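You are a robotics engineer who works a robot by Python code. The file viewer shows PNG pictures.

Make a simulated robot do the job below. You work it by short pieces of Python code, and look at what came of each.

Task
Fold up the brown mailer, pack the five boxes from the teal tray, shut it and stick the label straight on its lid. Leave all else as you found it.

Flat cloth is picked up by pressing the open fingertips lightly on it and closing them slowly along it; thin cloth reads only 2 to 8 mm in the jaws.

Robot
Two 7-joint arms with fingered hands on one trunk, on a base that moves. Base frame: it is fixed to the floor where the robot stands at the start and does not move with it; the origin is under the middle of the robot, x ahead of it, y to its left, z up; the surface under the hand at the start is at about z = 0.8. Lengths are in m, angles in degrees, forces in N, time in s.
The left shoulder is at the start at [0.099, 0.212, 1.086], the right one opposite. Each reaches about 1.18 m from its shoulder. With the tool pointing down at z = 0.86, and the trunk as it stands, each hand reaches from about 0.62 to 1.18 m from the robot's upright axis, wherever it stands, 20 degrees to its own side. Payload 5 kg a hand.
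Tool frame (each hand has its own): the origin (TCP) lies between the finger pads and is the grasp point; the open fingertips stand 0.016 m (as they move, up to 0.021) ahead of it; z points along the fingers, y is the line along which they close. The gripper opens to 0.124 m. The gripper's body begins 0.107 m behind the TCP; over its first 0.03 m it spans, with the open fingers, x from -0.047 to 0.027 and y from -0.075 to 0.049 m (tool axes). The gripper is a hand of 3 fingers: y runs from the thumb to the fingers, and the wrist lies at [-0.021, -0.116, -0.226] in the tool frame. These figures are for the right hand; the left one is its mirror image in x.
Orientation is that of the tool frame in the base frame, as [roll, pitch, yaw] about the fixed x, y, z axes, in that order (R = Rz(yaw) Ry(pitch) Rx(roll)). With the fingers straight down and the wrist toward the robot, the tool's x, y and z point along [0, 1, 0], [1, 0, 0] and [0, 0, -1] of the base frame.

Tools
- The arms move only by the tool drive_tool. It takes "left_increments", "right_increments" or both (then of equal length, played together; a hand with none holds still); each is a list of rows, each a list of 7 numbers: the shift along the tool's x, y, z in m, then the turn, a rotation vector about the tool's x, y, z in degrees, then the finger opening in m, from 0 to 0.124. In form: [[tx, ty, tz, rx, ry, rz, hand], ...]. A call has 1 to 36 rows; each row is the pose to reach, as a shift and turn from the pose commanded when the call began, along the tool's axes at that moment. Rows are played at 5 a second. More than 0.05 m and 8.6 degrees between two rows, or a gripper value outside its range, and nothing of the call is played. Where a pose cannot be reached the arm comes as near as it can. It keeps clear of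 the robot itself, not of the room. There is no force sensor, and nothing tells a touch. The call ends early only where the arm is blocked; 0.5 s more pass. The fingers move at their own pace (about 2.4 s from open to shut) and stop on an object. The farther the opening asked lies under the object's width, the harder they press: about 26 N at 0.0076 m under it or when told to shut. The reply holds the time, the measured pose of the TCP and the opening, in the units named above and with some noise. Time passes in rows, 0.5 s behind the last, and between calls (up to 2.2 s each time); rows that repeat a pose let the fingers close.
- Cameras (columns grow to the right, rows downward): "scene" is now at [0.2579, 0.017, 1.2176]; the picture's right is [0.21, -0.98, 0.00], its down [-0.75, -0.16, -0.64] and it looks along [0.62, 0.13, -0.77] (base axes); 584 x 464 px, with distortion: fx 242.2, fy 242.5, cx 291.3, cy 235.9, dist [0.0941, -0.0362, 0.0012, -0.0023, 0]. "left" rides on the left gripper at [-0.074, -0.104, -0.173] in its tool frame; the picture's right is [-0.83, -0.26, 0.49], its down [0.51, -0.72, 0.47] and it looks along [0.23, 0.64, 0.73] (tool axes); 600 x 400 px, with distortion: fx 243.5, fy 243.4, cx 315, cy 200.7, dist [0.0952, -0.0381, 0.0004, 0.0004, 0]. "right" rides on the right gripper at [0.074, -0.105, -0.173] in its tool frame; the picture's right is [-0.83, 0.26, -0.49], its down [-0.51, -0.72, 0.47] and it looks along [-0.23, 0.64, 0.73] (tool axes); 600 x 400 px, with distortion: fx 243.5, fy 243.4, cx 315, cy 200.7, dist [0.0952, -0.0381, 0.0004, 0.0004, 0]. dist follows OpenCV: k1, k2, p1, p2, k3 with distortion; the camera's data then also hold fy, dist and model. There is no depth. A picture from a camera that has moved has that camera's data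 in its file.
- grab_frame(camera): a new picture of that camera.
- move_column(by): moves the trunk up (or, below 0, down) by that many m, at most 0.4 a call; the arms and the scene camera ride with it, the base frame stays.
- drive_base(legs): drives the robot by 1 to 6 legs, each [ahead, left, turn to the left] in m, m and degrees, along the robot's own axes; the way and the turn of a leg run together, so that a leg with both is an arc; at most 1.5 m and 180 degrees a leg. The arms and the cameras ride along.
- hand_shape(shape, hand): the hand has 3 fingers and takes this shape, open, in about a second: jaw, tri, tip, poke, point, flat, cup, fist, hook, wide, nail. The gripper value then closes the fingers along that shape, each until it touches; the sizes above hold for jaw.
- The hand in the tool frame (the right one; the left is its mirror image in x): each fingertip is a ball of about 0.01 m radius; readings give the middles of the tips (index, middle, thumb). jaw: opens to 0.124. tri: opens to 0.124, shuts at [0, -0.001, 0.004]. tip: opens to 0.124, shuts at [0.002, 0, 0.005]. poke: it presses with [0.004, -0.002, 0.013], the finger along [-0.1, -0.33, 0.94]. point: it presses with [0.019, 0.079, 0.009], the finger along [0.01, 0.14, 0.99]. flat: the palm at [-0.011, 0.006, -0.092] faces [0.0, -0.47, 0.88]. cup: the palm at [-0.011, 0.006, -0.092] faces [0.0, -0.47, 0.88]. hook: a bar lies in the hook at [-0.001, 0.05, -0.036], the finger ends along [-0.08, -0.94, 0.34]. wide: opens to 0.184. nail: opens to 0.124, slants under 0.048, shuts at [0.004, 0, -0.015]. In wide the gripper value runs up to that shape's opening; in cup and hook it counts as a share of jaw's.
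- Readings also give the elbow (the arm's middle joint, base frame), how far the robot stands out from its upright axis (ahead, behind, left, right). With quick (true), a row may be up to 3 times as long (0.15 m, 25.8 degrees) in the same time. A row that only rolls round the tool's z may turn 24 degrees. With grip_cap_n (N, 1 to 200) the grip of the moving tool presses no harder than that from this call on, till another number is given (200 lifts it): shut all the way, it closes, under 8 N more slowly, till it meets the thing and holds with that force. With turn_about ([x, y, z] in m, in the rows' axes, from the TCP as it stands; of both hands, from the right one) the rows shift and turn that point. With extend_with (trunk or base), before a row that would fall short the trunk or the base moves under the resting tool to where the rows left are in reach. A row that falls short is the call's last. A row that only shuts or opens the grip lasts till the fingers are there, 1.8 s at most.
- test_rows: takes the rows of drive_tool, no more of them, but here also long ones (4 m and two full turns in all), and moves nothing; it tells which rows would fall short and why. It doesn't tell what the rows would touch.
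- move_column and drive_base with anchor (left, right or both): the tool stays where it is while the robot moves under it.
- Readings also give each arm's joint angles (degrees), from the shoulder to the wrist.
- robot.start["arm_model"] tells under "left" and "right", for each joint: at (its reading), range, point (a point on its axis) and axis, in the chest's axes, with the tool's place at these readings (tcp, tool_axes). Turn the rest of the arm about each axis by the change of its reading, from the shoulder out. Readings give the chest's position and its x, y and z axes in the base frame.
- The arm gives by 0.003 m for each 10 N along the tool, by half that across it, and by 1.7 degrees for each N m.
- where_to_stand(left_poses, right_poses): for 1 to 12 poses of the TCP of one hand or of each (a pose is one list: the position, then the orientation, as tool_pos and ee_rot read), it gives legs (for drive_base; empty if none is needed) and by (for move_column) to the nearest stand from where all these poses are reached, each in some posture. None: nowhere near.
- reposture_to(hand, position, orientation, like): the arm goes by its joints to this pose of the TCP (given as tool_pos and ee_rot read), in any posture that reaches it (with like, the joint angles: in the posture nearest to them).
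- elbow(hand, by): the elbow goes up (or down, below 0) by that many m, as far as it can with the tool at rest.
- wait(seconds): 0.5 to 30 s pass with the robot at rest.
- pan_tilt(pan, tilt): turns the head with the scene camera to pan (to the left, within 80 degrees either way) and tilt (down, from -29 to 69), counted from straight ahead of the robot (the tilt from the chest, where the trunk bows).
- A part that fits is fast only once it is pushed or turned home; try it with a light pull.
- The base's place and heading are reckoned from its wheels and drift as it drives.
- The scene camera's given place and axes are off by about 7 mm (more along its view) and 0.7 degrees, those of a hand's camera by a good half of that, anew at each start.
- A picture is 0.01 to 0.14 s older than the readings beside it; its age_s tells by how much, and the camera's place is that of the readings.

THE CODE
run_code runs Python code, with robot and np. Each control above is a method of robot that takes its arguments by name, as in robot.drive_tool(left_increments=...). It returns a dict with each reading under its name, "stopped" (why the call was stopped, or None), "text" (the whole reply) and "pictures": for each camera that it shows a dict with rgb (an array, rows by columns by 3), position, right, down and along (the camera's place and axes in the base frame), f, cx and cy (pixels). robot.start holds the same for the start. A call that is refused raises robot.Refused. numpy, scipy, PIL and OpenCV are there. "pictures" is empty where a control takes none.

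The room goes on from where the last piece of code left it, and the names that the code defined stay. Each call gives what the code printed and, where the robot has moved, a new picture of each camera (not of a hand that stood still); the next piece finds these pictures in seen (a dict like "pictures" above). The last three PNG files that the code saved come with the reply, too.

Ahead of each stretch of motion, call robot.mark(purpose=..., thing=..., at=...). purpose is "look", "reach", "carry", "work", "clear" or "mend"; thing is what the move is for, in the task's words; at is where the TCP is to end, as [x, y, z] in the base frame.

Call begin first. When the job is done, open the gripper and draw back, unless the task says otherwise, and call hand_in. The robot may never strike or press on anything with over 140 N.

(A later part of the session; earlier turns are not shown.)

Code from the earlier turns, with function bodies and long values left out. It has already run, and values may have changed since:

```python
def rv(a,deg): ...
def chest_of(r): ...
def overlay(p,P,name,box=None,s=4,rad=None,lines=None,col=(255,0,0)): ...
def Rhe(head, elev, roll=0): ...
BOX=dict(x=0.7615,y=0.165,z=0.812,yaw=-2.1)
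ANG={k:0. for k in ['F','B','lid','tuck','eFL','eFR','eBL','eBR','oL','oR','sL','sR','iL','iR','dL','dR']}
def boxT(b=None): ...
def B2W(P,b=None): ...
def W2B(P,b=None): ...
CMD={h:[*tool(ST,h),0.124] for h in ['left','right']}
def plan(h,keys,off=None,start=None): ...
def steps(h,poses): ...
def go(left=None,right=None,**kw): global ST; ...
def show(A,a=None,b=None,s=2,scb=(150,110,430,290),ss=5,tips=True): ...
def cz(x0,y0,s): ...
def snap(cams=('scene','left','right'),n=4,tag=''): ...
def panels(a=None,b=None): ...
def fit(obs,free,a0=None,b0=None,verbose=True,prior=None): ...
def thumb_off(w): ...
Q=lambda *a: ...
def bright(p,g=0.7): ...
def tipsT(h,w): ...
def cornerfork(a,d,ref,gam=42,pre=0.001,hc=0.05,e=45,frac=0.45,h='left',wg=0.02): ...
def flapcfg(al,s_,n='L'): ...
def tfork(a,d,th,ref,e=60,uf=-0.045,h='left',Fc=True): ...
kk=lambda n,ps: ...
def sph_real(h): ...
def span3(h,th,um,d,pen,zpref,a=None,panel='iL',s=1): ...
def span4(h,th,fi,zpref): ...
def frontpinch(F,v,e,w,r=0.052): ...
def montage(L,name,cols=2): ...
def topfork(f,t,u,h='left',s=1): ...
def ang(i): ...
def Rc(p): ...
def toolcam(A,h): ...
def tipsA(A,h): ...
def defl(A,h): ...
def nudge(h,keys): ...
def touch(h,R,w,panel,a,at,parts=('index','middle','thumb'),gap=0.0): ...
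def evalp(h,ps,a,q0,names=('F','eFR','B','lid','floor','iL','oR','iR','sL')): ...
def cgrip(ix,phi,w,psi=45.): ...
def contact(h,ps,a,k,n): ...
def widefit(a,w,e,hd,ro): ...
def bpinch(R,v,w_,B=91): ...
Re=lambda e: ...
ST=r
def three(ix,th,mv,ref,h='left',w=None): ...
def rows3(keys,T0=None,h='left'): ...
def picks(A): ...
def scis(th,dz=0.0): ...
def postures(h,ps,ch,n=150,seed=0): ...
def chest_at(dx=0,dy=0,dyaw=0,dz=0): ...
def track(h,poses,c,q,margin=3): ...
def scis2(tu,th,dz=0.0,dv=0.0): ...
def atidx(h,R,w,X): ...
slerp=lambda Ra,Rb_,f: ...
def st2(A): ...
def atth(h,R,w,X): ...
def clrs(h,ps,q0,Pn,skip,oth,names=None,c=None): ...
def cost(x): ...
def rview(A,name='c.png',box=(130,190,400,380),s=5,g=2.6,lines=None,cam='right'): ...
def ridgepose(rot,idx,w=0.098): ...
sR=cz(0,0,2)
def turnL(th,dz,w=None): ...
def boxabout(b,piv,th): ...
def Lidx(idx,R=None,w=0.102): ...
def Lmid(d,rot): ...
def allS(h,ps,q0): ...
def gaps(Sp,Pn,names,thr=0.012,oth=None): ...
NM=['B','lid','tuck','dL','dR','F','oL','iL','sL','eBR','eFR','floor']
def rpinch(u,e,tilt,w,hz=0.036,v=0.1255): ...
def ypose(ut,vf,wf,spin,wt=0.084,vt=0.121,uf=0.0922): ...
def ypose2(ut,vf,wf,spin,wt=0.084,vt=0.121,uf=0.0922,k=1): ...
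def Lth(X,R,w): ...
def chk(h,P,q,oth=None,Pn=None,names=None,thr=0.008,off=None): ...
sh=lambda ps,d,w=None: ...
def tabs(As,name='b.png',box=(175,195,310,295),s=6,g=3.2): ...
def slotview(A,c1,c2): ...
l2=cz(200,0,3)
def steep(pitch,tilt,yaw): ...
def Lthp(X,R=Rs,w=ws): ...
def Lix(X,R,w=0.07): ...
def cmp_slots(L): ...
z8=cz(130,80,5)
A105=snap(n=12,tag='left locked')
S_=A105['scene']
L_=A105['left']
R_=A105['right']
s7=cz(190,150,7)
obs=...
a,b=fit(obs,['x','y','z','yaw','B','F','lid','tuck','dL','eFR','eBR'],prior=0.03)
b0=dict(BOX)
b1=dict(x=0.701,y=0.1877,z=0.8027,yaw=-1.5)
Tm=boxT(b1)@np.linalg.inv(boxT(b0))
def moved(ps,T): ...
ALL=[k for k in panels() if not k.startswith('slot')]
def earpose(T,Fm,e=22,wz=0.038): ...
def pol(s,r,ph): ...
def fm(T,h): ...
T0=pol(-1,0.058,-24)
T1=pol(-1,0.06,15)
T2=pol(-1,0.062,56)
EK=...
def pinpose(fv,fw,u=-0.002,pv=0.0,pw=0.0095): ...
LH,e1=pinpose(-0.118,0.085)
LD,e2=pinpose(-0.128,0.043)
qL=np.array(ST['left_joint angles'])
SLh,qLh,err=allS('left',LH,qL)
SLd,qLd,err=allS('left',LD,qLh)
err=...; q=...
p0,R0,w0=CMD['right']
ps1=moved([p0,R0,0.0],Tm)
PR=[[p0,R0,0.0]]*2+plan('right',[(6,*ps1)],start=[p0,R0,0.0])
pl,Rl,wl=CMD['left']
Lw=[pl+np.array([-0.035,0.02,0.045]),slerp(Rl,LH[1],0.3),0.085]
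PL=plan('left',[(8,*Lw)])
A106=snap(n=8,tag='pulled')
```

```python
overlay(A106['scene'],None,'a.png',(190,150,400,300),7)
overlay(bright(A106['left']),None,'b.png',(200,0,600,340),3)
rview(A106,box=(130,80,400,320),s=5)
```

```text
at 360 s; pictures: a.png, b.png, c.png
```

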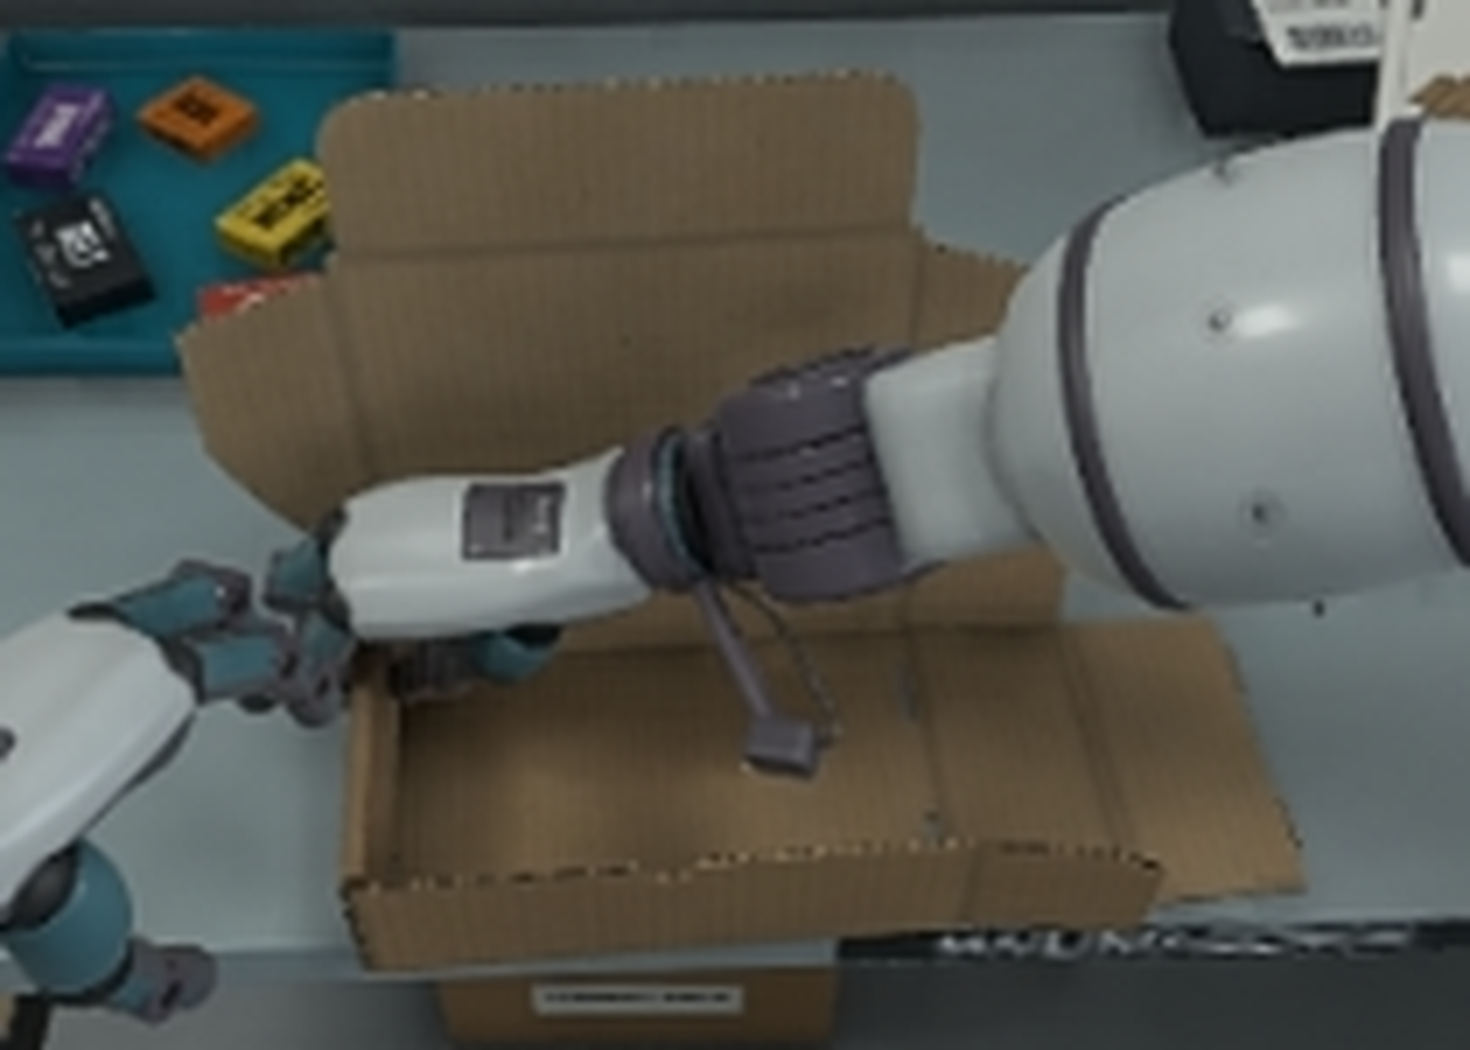

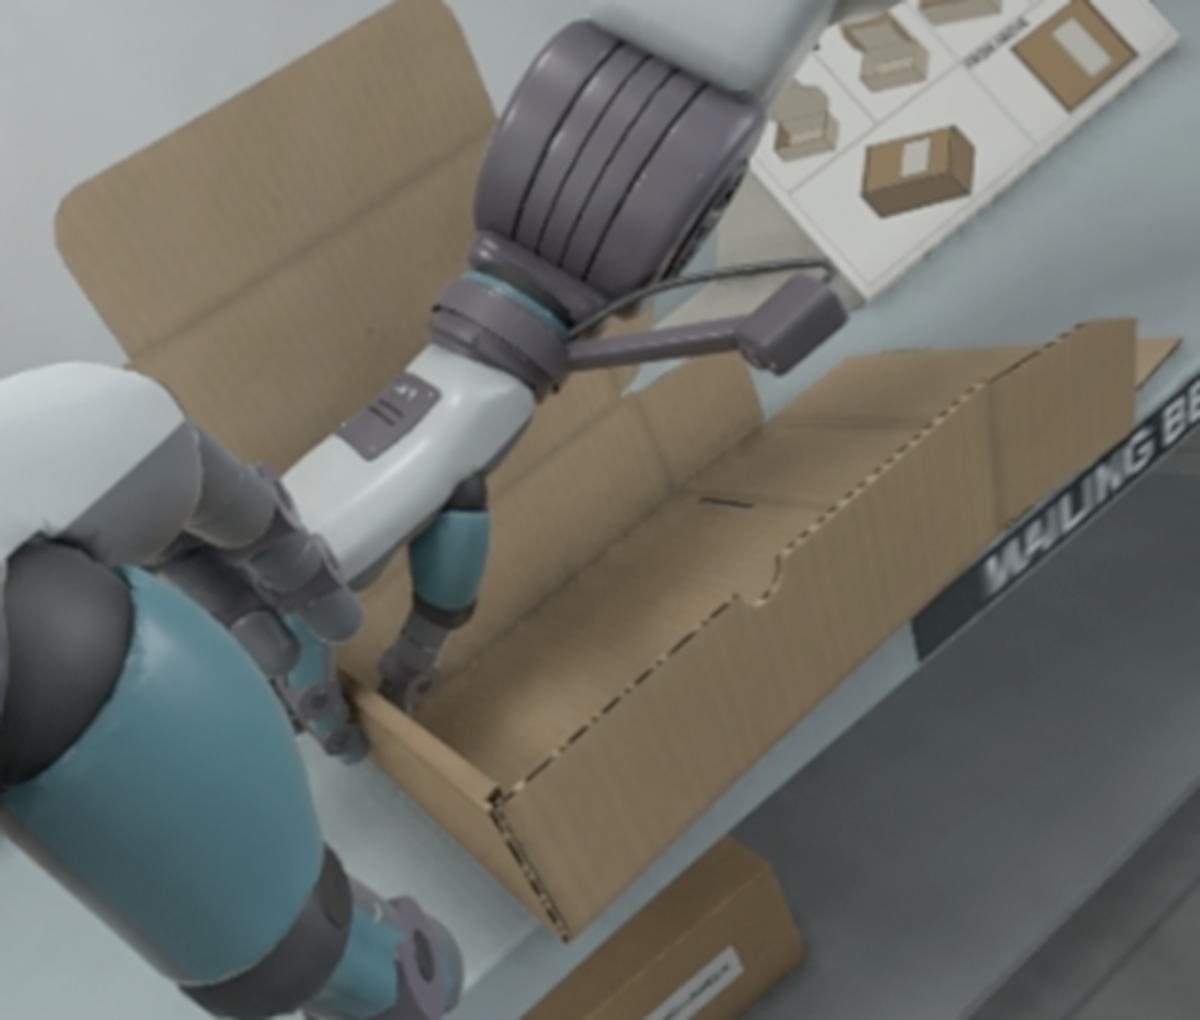

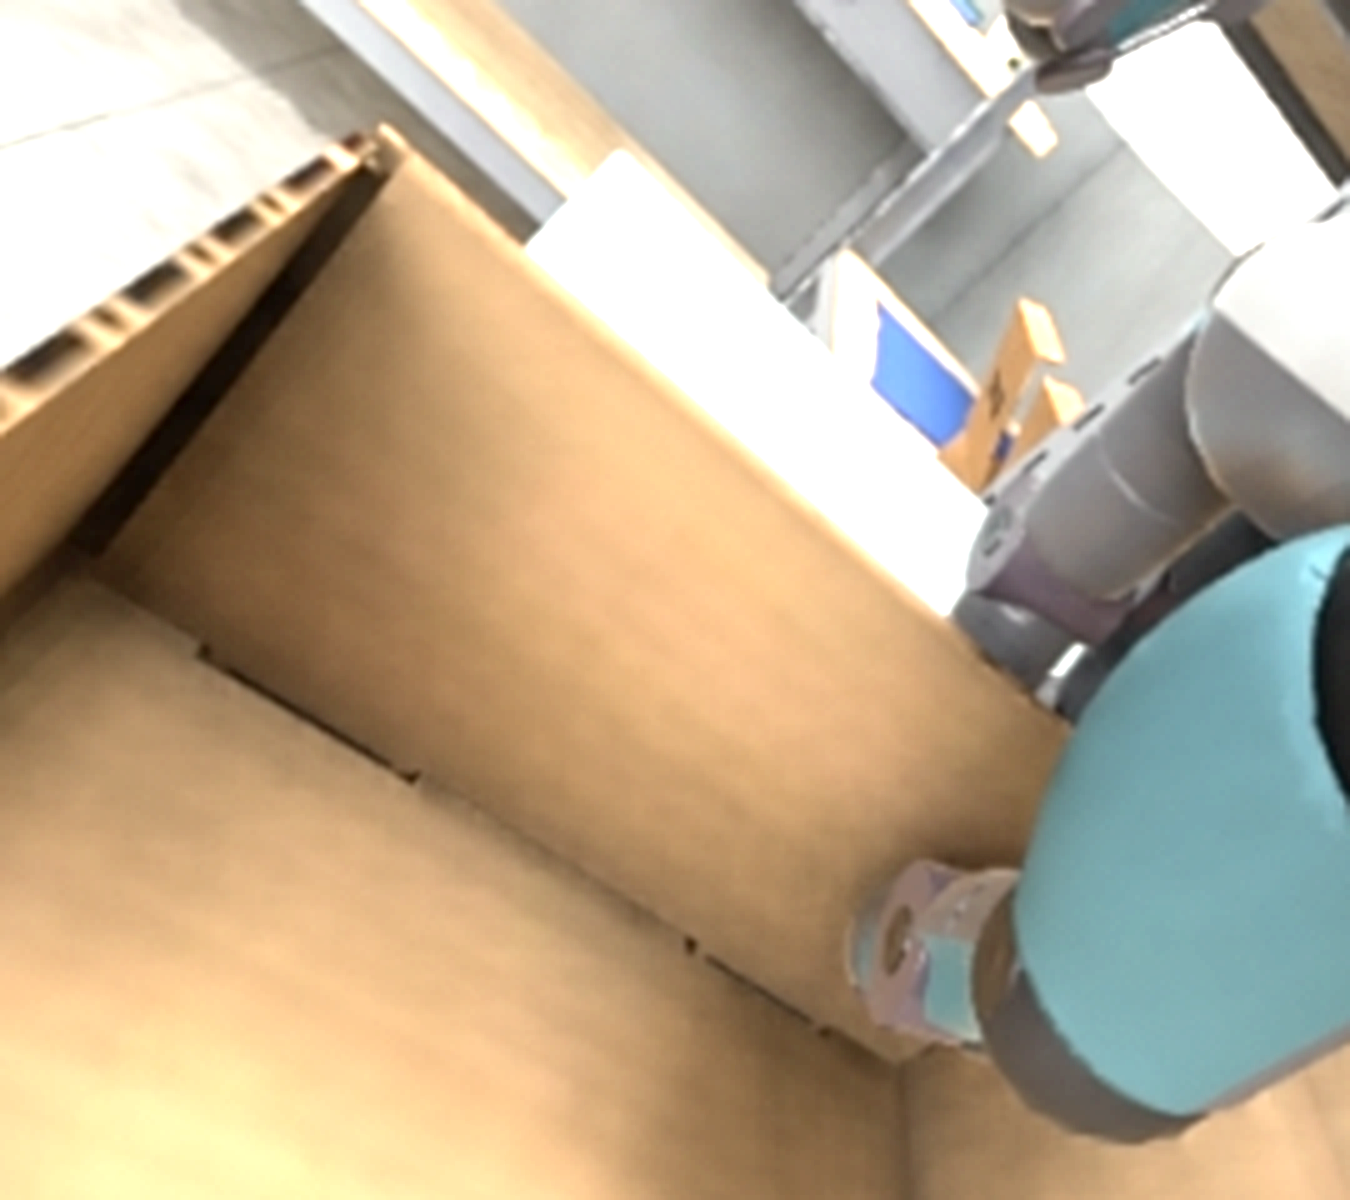

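```python
import inspect
names=['snap','show','rview','picks','overlay','bright','cz','onz','onplane','tri','proj','ray','fit','B2W','W2B','onp','chain','onflap','Q','rv','slerp','steep','Lix','rpinch','ypose2','pinpose','earpose','pol','fm','moved','sh','atidx','atth','tipsT','thumb_off','tipsA','st2','plan','tplan','nudge','kk','allS','gaps','chk','steps','test','go','ik','fk','track','slotview','cmp_slots','panels','boxT','chest_of']
S=A106['scene']; Lc=A106['left']
obs=[(S,'lid',(0.315,0.113),s7(332,265)),(S,'lid',(0.315,-0.113),s7(913,228)),(S,'dL',(0.286,0.181),s7(176,340)),(S,'iR',(-0.0757,-0.2793),s7(1308,888)),(S,'iR',(0.0757,-0.2793),s7(1214,617)),(S,'floor',(0.0804,-0.1262),s7(908,632)),(S,'F',(-0.1548,-0.1262),s7(976,843)),(S,'F',(-0.0818,0.1262),s7(367,968)),
(Lc,'floor',(0.06,-0.1225),l2(702,499)),(Lc,'floor',(0.0265,-0.1225),l2(752,506))]
a,b=fit(obs,['x','y','yaw','B','F','dL','oR'],b0={'x':0.717,'y':0.186,'z':0.8027,'yaw':4.5})
a,b=fit(obs,['x','y','yaw','B','F','dL','oR','z','roll','pitch'],b0={'x':0.717,'y':0.186,'z':0.8027,'yaw':4.5})
a,b=fit(obs,['x','y','yaw','B','F','dL'],b0={'x':0.717,'y':0.186,'z':0.8027,'yaw':4.5})
show(A106,a,b,scb=(170,140,420,320))
```

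```text
{'x': (np.float64(0.7168), np.float64(1.7)), 'y': (np.float64(0.1822), np.float64(1.3)), 'yaw': (np.float64(3.9665), np.float64(0.6)), 'B': (np.float64(85.3), np.float64(1.1)), 'F': (np.float64(86.7), np.float64(2.7)), 'dL': (np.float64(5.8), np.float64(5.7)), 'oR': (np.float64(0.7), np.float64(2.0))}
res [0.8 0.6 0.4 0.2 0.  0.6 0.5 1.  0.6 0.7]
{'x': (np.float64(0.7168), np.float64(2.9)), 'y': (np.float64(0.1824), np.float64(1.7)), 'yaw': (np.float64(3.7718), np.float64(0.7)), 'B': (np.float64(85.3), np.float64(1.8)), 'F': (np.float64(86.8), np.float64(4.4)), 'dL': (np.float64(5.3), np.float64(5.9)), 'oR': (np.float64(0.5), np.float64(2.1)), 'z': (np.float64(0.803), np.float64(3.5)), 'roll': (np.float64(-0.2904), np.float64(0.8)), 'pitch': (np.float64(-0.1702), np.float64(1.9))}
res [0.5 0.6 0.7 0.1 0.2 0.6 0.2 0.9 0.1 0.5]
{'x': (np.float64(0.7168), np.float64(1.7)), 'y': (np.float64(0.182), np.float64(1.1)), 'yaw': (np.float64(4.0879), np.float64(0.5)), 'B': (np.float64(85.3), np.float64(1.1)), 'F': (np.float64(86.5), np.float64(2.6)), 'dL': (np.float64(5.4), np.float64(5.6))}
res [0.7 0.6 0.4 0.3 0.3 0.6 0.6 1.1 0.6 0.6]
at 360 s; pictures: a.png, b.png, c.png
```

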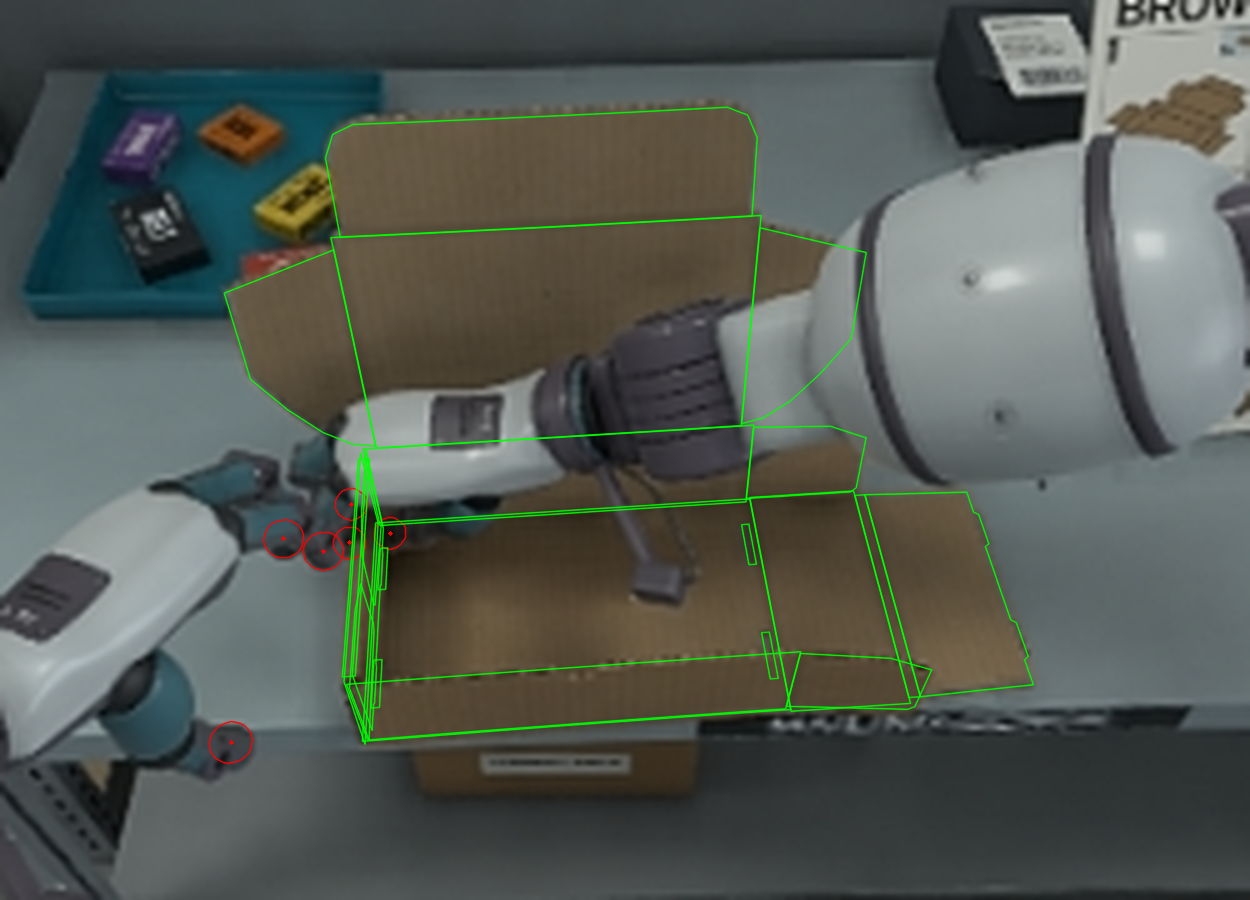

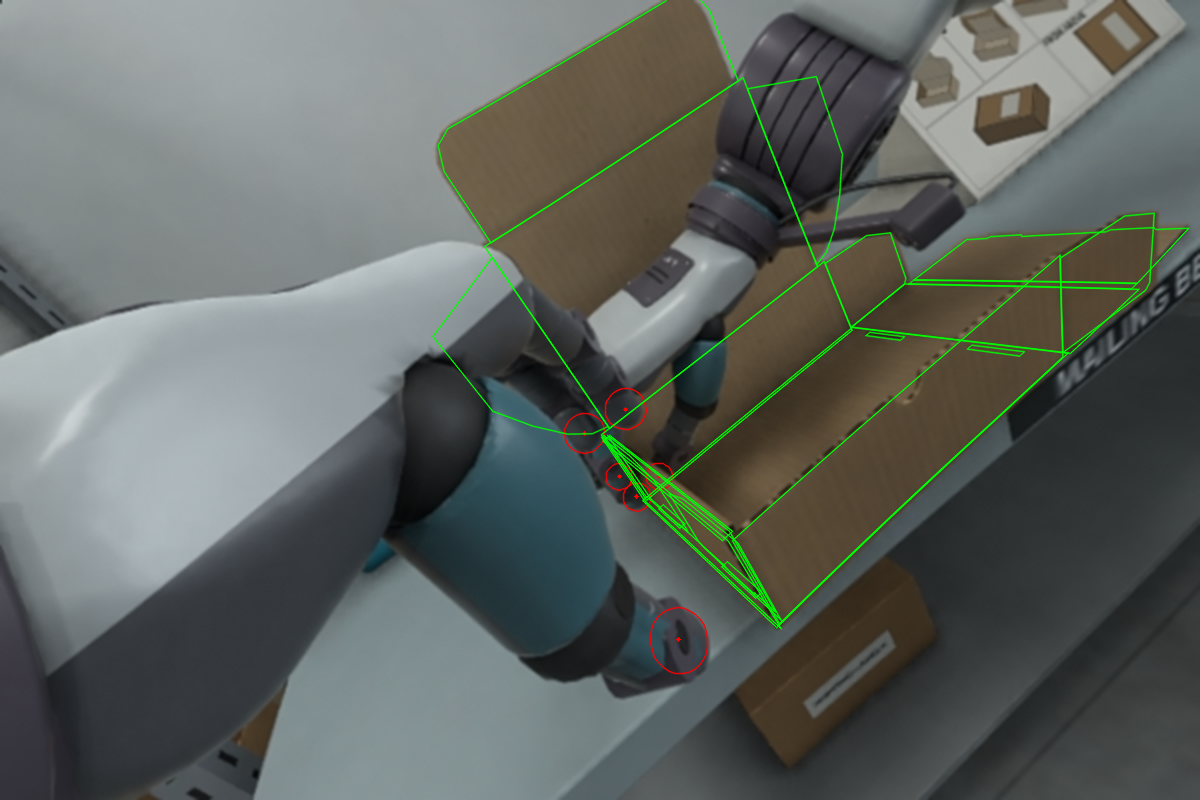

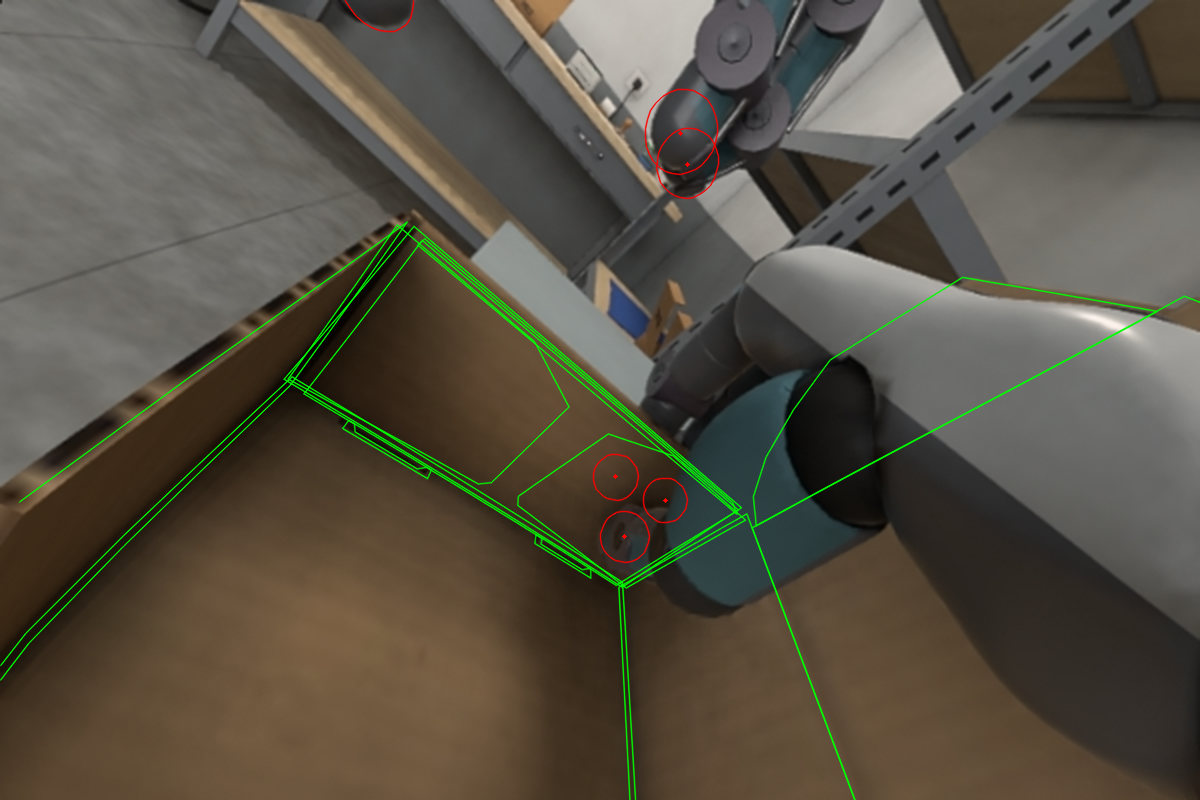

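```python
BOX.update(x=0.7168,y=0.182,yaw=4.1); Bm=boxT()[:3,:3]; ANG.update(B=85.3,F=87,dL=5)
ch=chest_of(ST); qL=np.array(ST['left_joint angles']); qR=np.array(ST['right_joint angles'])
st2(A106); print(NM, ALL)
SpL,_,_=allS('left',CMD['left'],qL)
R1=CMD['right'][1]; c0=W2B(CMD['right'][0]); print(c0)
Rh=Bm@rv([0,1,0],3)@Rhe(90,62,0)
keys=[(3,B2W(c0+[0,0,0.002]),R1,0.035),(4,B2W(c0+[-0.006,-0.004,0.060]),R1,0.035),(4,B2W((-0.01,0.03,0.105)),slerp(R1,Rh,0.4),0.02),(4,B2W((-0.048,-0.088,0.085)),Rh,0.008),(3,B2W((-0.055,-0.100,0.050)),Rh,0.008),(6,B2W((-0.088,-0.100,0.050)),Rh,0.008)]
PR=plan('right',keys); print(steps('right',PR))
q=chk('right',PR,qR,oth=SpL,thr=0.012)
```

```text
[[-0.0481, 0.1283, 0.1446], [-0.0364, 0.1502, 0.1421], [-0.132, 0.1748, 0.1032]] (array([0.9, 1.1, 2.4]), array([-0. ,  0. ,  0.1])) 
 [[0.0352, 0.136, 0.0402], [0.0611, 0.1352, 0.0466], [0.0449, 0.1119, 0.0345]] (array([ 1.5, -0.1,  2.7]), array([ 0.2, -0. ,  0. ]))
['B', 'lid', 'tuck', 'dL', 'dR', 'F', 'oL', 'iL', 'sL', 'eBR', 'eFR', 'floor'] ['floor', 'F', 'B', 'lid', 'tuck', 'eFL', 'eBL', 'oL', 'sL', 'iL', 'dL', 'eFR', 'eBR', 'oR', 'sR', 'iR', 'dR']
[0.0426 0.123  0.0385]
(np.float64(0.03881493315771095), np.float64(3.5852515006155943))
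[ 102.   27. -119.   96.   21.    6.   40.] 0.0 [[0.037, 0.143, 0.042], [0.061, 0.14, 0.047], [0.044, 0.108, 0.03]] {'in-oL': 3, 'in-iL': 10, 'in-sL': 6, 'mi-oL': 0, 'mi-iL': 7, 'mi-sL': 7, 'th-oL': 9, 'th-iL': 2}
[ 102.   27. -119.   96.   21.    6.   40.] 0.0 [[0.037, 0.149, 0.045], [0.061, 0.146, 0.051], [0.044, 0.102, 0.028]] {'in-oL': 9, 'in-sL': 10, 'mi-oL': 6, 'mi-sL': 11, 'th-iL': 8}
[ 102.   27. -119.   96.   21.    6.   40.] 0.0 [[0.037, 0.151, 0.048], [0.061, 0.148, 0.053], [0.044, 0.1, 0.028]] {'in-oL': 11, 'in-sL': 12, 'mi-oL': 8, 'th-iL': 10}
[ 103.   27. -119.   97.   21.    6.   41.] 0.0 [[0.037, 0.151, 0.057], [0.061, 0.148, 0.062], [0.043, 0.099, 0.037]] {'in-oL': 11, 'mi-oL': 8, 'mi-sL': 10, 'th-iL': 11}
[ 106.   28. -119.   99.   22.    6.   41.] 0.0 [[0.036, 0.15, 0.076], [0.059, 0.147, 0.081], [0.042, 0.099, 0.056]] {'in-oL': 10, 'in-sL': 10, 'mi-oL': 9, 'mi-sL': 9, 'th-iL': 11}
[ 108.   28. -120.  100.   22.    5.   42.] 0.0 [[0.034, 0.149, 0.095], [0.057, 0.146, 0.101], [0.04, 0.097, 0.075]] {}
[ 109.   29. -120.  101.   23.    5.   43.] 0.0 [[0.031, 0.147, 0.106], [0.055, 0.144, 0.111], [0.038, 0.096, 0.086]] {}
[ 110.   30. -121.  103.   23.    6.   43.] 0.0 [[0.024, 0.136, 0.108], [0.048, 0.133, 0.113], [0.031, 0.086, 0.088]] {}
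[ 111.   32. -123.  104.   23.    8.   44.] 0.0 [[0.011, 0.112, 0.11], [0.035, 0.109, 0.114], [0.018, 0.066, 0.091]] {}
[ 113.   35. -126.  105.   23.   12.   45.] 0.0 [[-0.003, 0.081, 0.11], [0.021, 0.079, 0.114], [0.004, 0.04, 0.093]] {}
[ 115.   37. -129.  106.   22.   16.   46.] 0.0 [[-0.016, 0.051, 0.11], [0.008, 0.049, 0.113], [-0.009, 0.014, 0.095]] {}
[ 117.   39. -133.  106.   21.   22.   48.] 0.0 [[-0.028, 0.018, 0.108], [-0.003, 0.016, 0.11], [-0.02, -0.016, 0.093]] {}
[ 119.   40. -136.  105.   19.   28.   50.] 0.0 [[-0.039, -0.021, 0.104], [-0.015, -0.022, 0.104], [-0.032, -0.051, 0.089]] {}
[ 120.   42. -139.  103.   18.   34.   51.] 0.0 [[-0.049, -0.055, 0.097], [-0.025, -0.055, 0.096], [-0.041, -0.082, 0.084]] {}
[ 120.   43. -141.  102.   17.   37.   51.] 0.0 [[-0.055, -0.073, 0.09], [-0.031, -0.073, 0.088], [-0.048, -0.098, 0.077]] {}
[ 118.   43. -141.  102.   17.   37.   50.] 0.0 [[-0.058, -0.079, 0.078], [-0.034, -0.079, 0.076], [-0.05, -0.104, 0.064]] {}
[ 117.   43. -140.  100.   17.   37.   49.] 0.0 [[-0.06, -0.083, 0.062], [-0.036, -0.083, 0.061], [-0.052, -0.109, 0.049]] {}
[ 116.   43. -140.  100.   17.   37.   49.] 0.0 [[-0.062, -0.085, 0.055], [-0.038, -0.085, 0.053], [-0.055, -0.11, 0.042]] {'in-F': 11}
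[ 116.   43. -140.  101.   17.   37.   49.] 0.0 [[-0.066, -0.085, 0.055], [-0.041, -0.085, 0.053], [-0.058, -0.111, 0.042]] {'in-F': 8, 'th-F': 12, 'th-eFR': 12}
[ 116.   44. -141.  101.   17.   37.   48.] 0.0 [[-0.07, -0.086, 0.055], [-0.046, -0.086, 0.053], [-0.062, -0.111, 0.042]] {'in-F': 4, 'th-F': 8, 'th-eFR': 7}
[ 116.   44. -141.  102.   17.   36.   48.] 0.0 [[-0.075, -0.086, 0.055], [-0.051, -0.086, 0.053], [-0.067, -0.111, 0.042]] {'in-F': -1, 'th-F': 3, 'th-eFR': 2}
[ 116.   45. -141.  103.   17.   36.   48.] 0.0 [[-0.081, -0.086, 0.055], [-0.057, -0.086, 0.053], [-0.073, -0.111, 0.042]] {'in-F': -7, 'th-F': -3, 'th-eFR': -4}
[ 116.   45. -141.  104.   16.   35.   47.] 0.0 [[-0.088, -0.085, 0.055], [-0.063, -0.085, 0.053], [-0.08, -0.111, 0.042]] {'in-F': -10, 'mi-F': 10, 'th-F': -10, 'th-eFR': -11}
[ 116.   46. -141.  105.   16.   35.   47.] 0.0 [[-0.095, -0.085, 0.055], [-0.071, -0.085, 0.053], [-0.088, -0.11, 0.042]] {'in-F': -3, 'mi-F': 2, 'th-F': -10, 'th-eFR': -14}
at 360 s; pictures: none, as the robot has not moved
```

```python
keys=[(3,B2W(c0+[0,0,0.002]),R1,0.035),(4,B2W(c0+[-0.006,-0.004,0.060]),R1,0.035),(4,B2W((-0.01,0.03,0.105)),slerp(R1,Rh,0.4),0.02),(4,B2W((-0.048,-0.090,0.085)),Rh,0.008),(3,B2W((-0.057,-0.102,0.050)),Rh,0.008),(7,B2W((-0.091,-0.102,0.050)),Rh,0.008)]
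PR=plan('right',keys)
robot.mark(purpose='reach',thing='front wall of the brown mailer',at=PR[17][0].tolist())
go(right=PR[:18])
robot.mark(purpose='work',thing='brown mailer: draw its right end to the bench edge',at=PR[-1][0].tolist())
go(right=PR[18:])
A107=snap(tag='A107'); st2(A107)
overlay(A107['scene'],None,'a.png',(190,150,420,320),7); overlay(bright(A107['left']),None,'b.png',(200,0,600,400),3); overlay(bright(A107['right']),None,'c.png',None,2)
```

```text
left pos [0.6168 0.3308 0.9286] err mm [0.7 0.4 1. ] rot err [-0.1  0.1  0.2] w 0.0866 jaw q [ 27.  68. -40. 141.   6. -44.  63.] elb [0.21 0.81 1.12]
right pos [0.6685 0.0784 0.8543] err mm [1.3 2.2 1.6] rot err [ 0.4  0.3 -0.3] w 0.0083 jaw q [ 109.   48. -130.  100.    3.   36.   59.] elb [ 0.49 -0.39  1.28]
t 365.3 stopped None
["right joints allow a turn about the tool's z of: [200.0, -360.0]"]
left pos [0.6167 0.3308 0.9286] err mm [0.6 0.4 1. ] rot err [-0.1  0.1  0.2] w 0.0866 jaw q [ 27.  68. -40. 141.   6. -44.  63.] elb [0.21 0.81 1.12]
right pos [0.6339 0.0751 0.8538] err mm [0.6 1.3 1.1] rot err [ 0.3  0.3 -0.4] w 0.0084 jaw q [ 109.   51. -131.  105.    2.   34.   59.] elb [ 0.48 -0.4   1.28]
t 367.1 stopped None
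["right joints allow a turn about the tool's z of: [200.0, -360.0]"]
[[-0.0493, 0.1287, 0.1435], [-0.0376, 0.1506, 0.141], [-0.1334, 0.1752, 0.1023]] (array([-0.4,  1.5,  1.4]), array([-0.1,  0.1,  0.1])) 
 [[-0.0997, -0.0882, 0.0515], [-0.0758, -0.0875, 0.0513], [-0.0919, -0.1144, 0.0402]] (array([-0.2, -0. , -0.3]), array([ 0.4,  0.4, -0.3]))
at 367 s; pictures: scene, right, a.png, b.png, c.png
```

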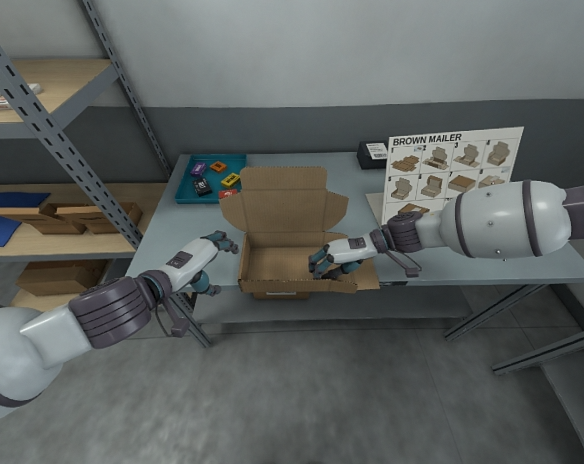

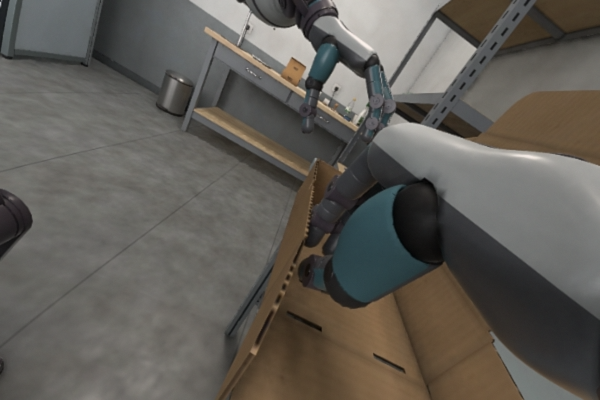

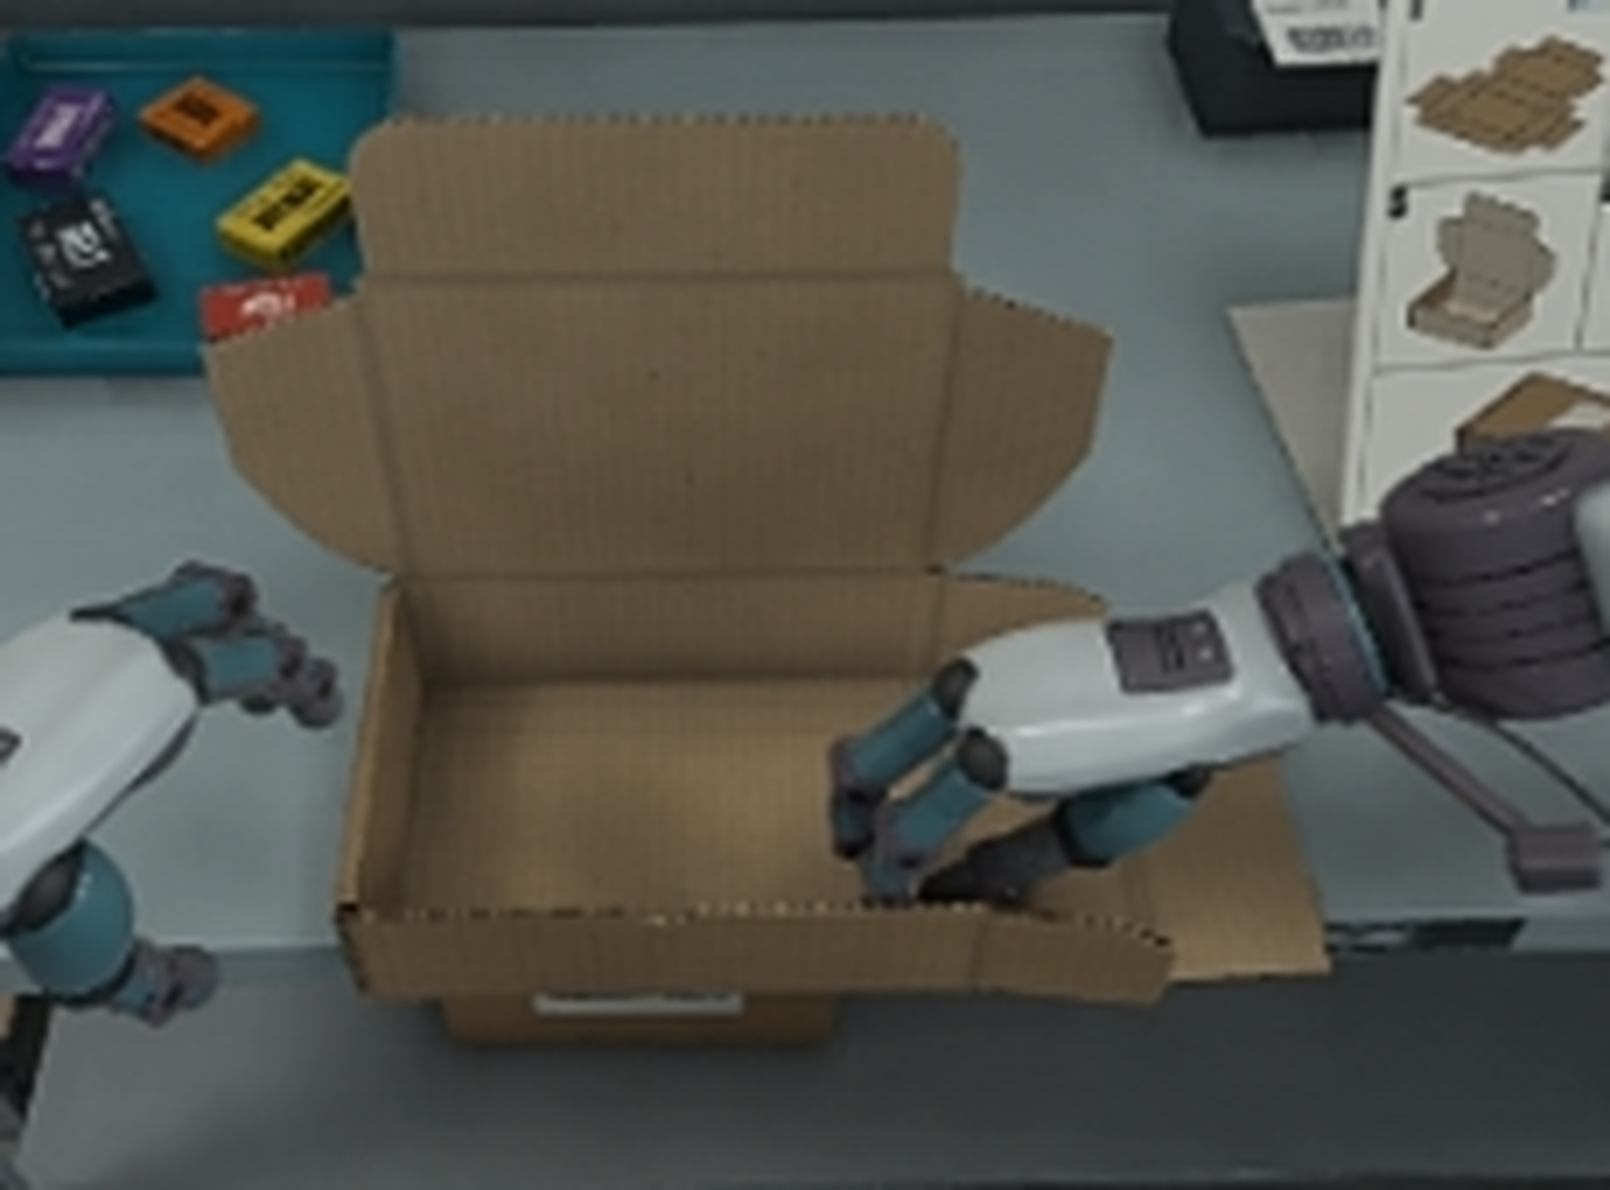

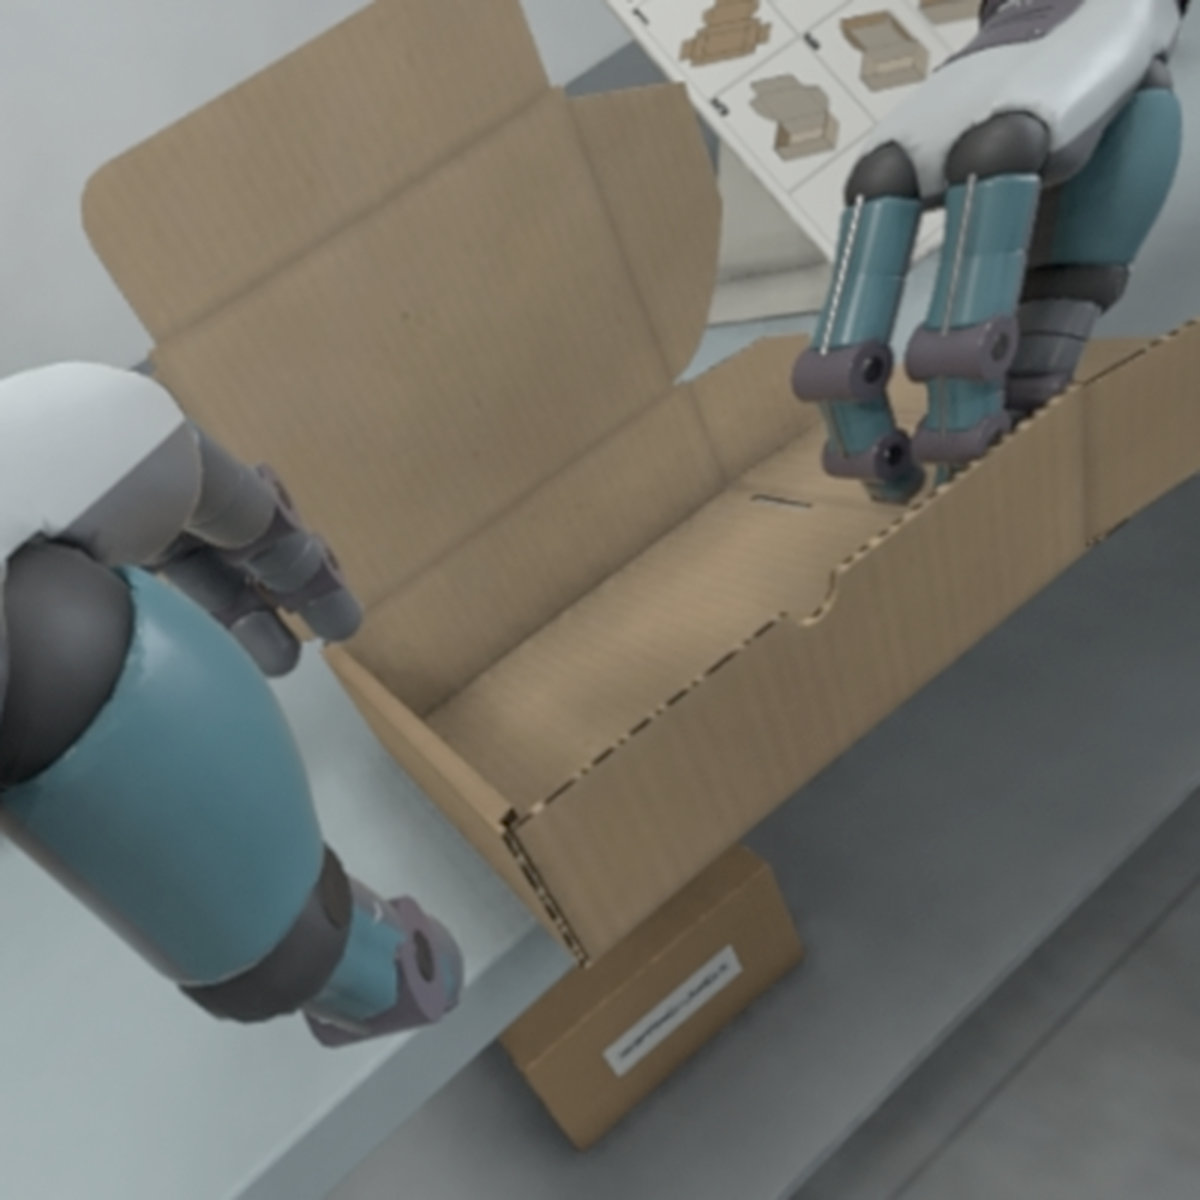

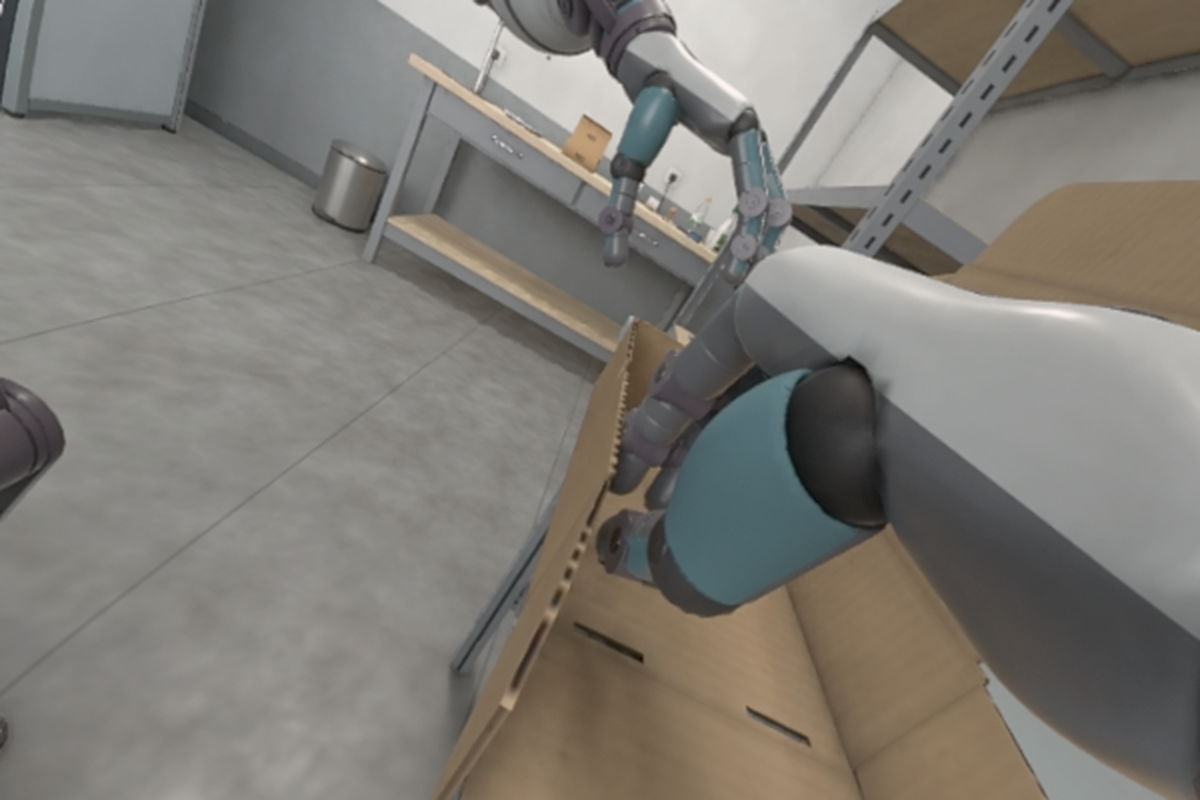

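```python
S=A107['scene']; Lc=A107['left']; Rr=A107['right']; r2=cz(0,0,2)
obs=[(S,'lid',(0.315,0.113),s7(360,281)),(S,'lid',(0.315,-0.113),s7(953,270)),(S,'dL',(0.286,0.181),s7(199,345)),(S,'dR',(0.286,-0.181),s7(1113,337)),(S,'iR',(-0.0757,-0.2793),s7(1331,972)),(S,'F',(-0.1548,-0.1262),s7(985,908)),(S,'F',(-0.0818,0.1262),s7(366,997)),
(Lc,'floor',(0.06,-0.1225),l2(752,497)),(Lc,'floor',(0.0265,-0.1225),l2(812,505)),(Lc,'F',(-0.0818,0.1262),l2(592,960)),(Lc,'F',(-0.1548,0.1262),l2(520,825)),(Lc,'lid',(0.315,-0.118),l2(563,88)),(Lc,'lid',(0.315,0.118),l2(152,352)),(Lc,'floor',(0.0804,-0.1262),l2(724,483)),(Lc,'F',(-0.1548,-0.1262),l2(1080,385)),
(Rr,'floor',(-0.06,-0.1225),r2(574,625)),(Rr,'floor',(-0.0265,-0.1225),r2(644,659)),(Rr,'floor',(0.0265,-0.1225),r2(748,709)),(Rr,'floor',(0.06,-0.1225),r2(809,742))]
a,b=fit(obs,['x','y','yaw','B','F','dL','dR','lid'],b0={'x':0.703,'y':0.182,'z':0.8027,'yaw':-1})
show(A107,a,b,scb=(170,140,420,320))
print(B2W([(-0.0757,-0.2793,0),(-0.077,-0.262,0),(-0.0818,0.129,0)],b))
```

```text
{'x': (np.float64(0.6949), np.float64(0.5)), 'y': (np.float64(0.1761), np.float64(0.4)), 'yaw': (np.float64(0.5316), np.float64(0.2)), 'B': (np.float64(88.7), np.float64(6.6)), 'F': (np.float64(88.1), np.float64(0.7)), 'dL': (np.float64(0.5), np.float64(5.3)), 'dR': (np.float64(2.3), np.float64(5.2)), 'lid': (np.float64(-6.8), np.float64(9.6))}
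res [0.6 0.8 0.4 0.  0.2 0.9 0.8 0.8 0.3 0.8 0.9 0.6 0.7 2.2 1.7 0.5 0.4 0.3 0.9]
[[ 0.6218 -0.1039  0.8027]
 [ 0.6203 -0.0866  0.8027]
 [ 0.6119  0.3044  0.8027]]
at 367 s; pictures: a.png, b.png, c.png
```

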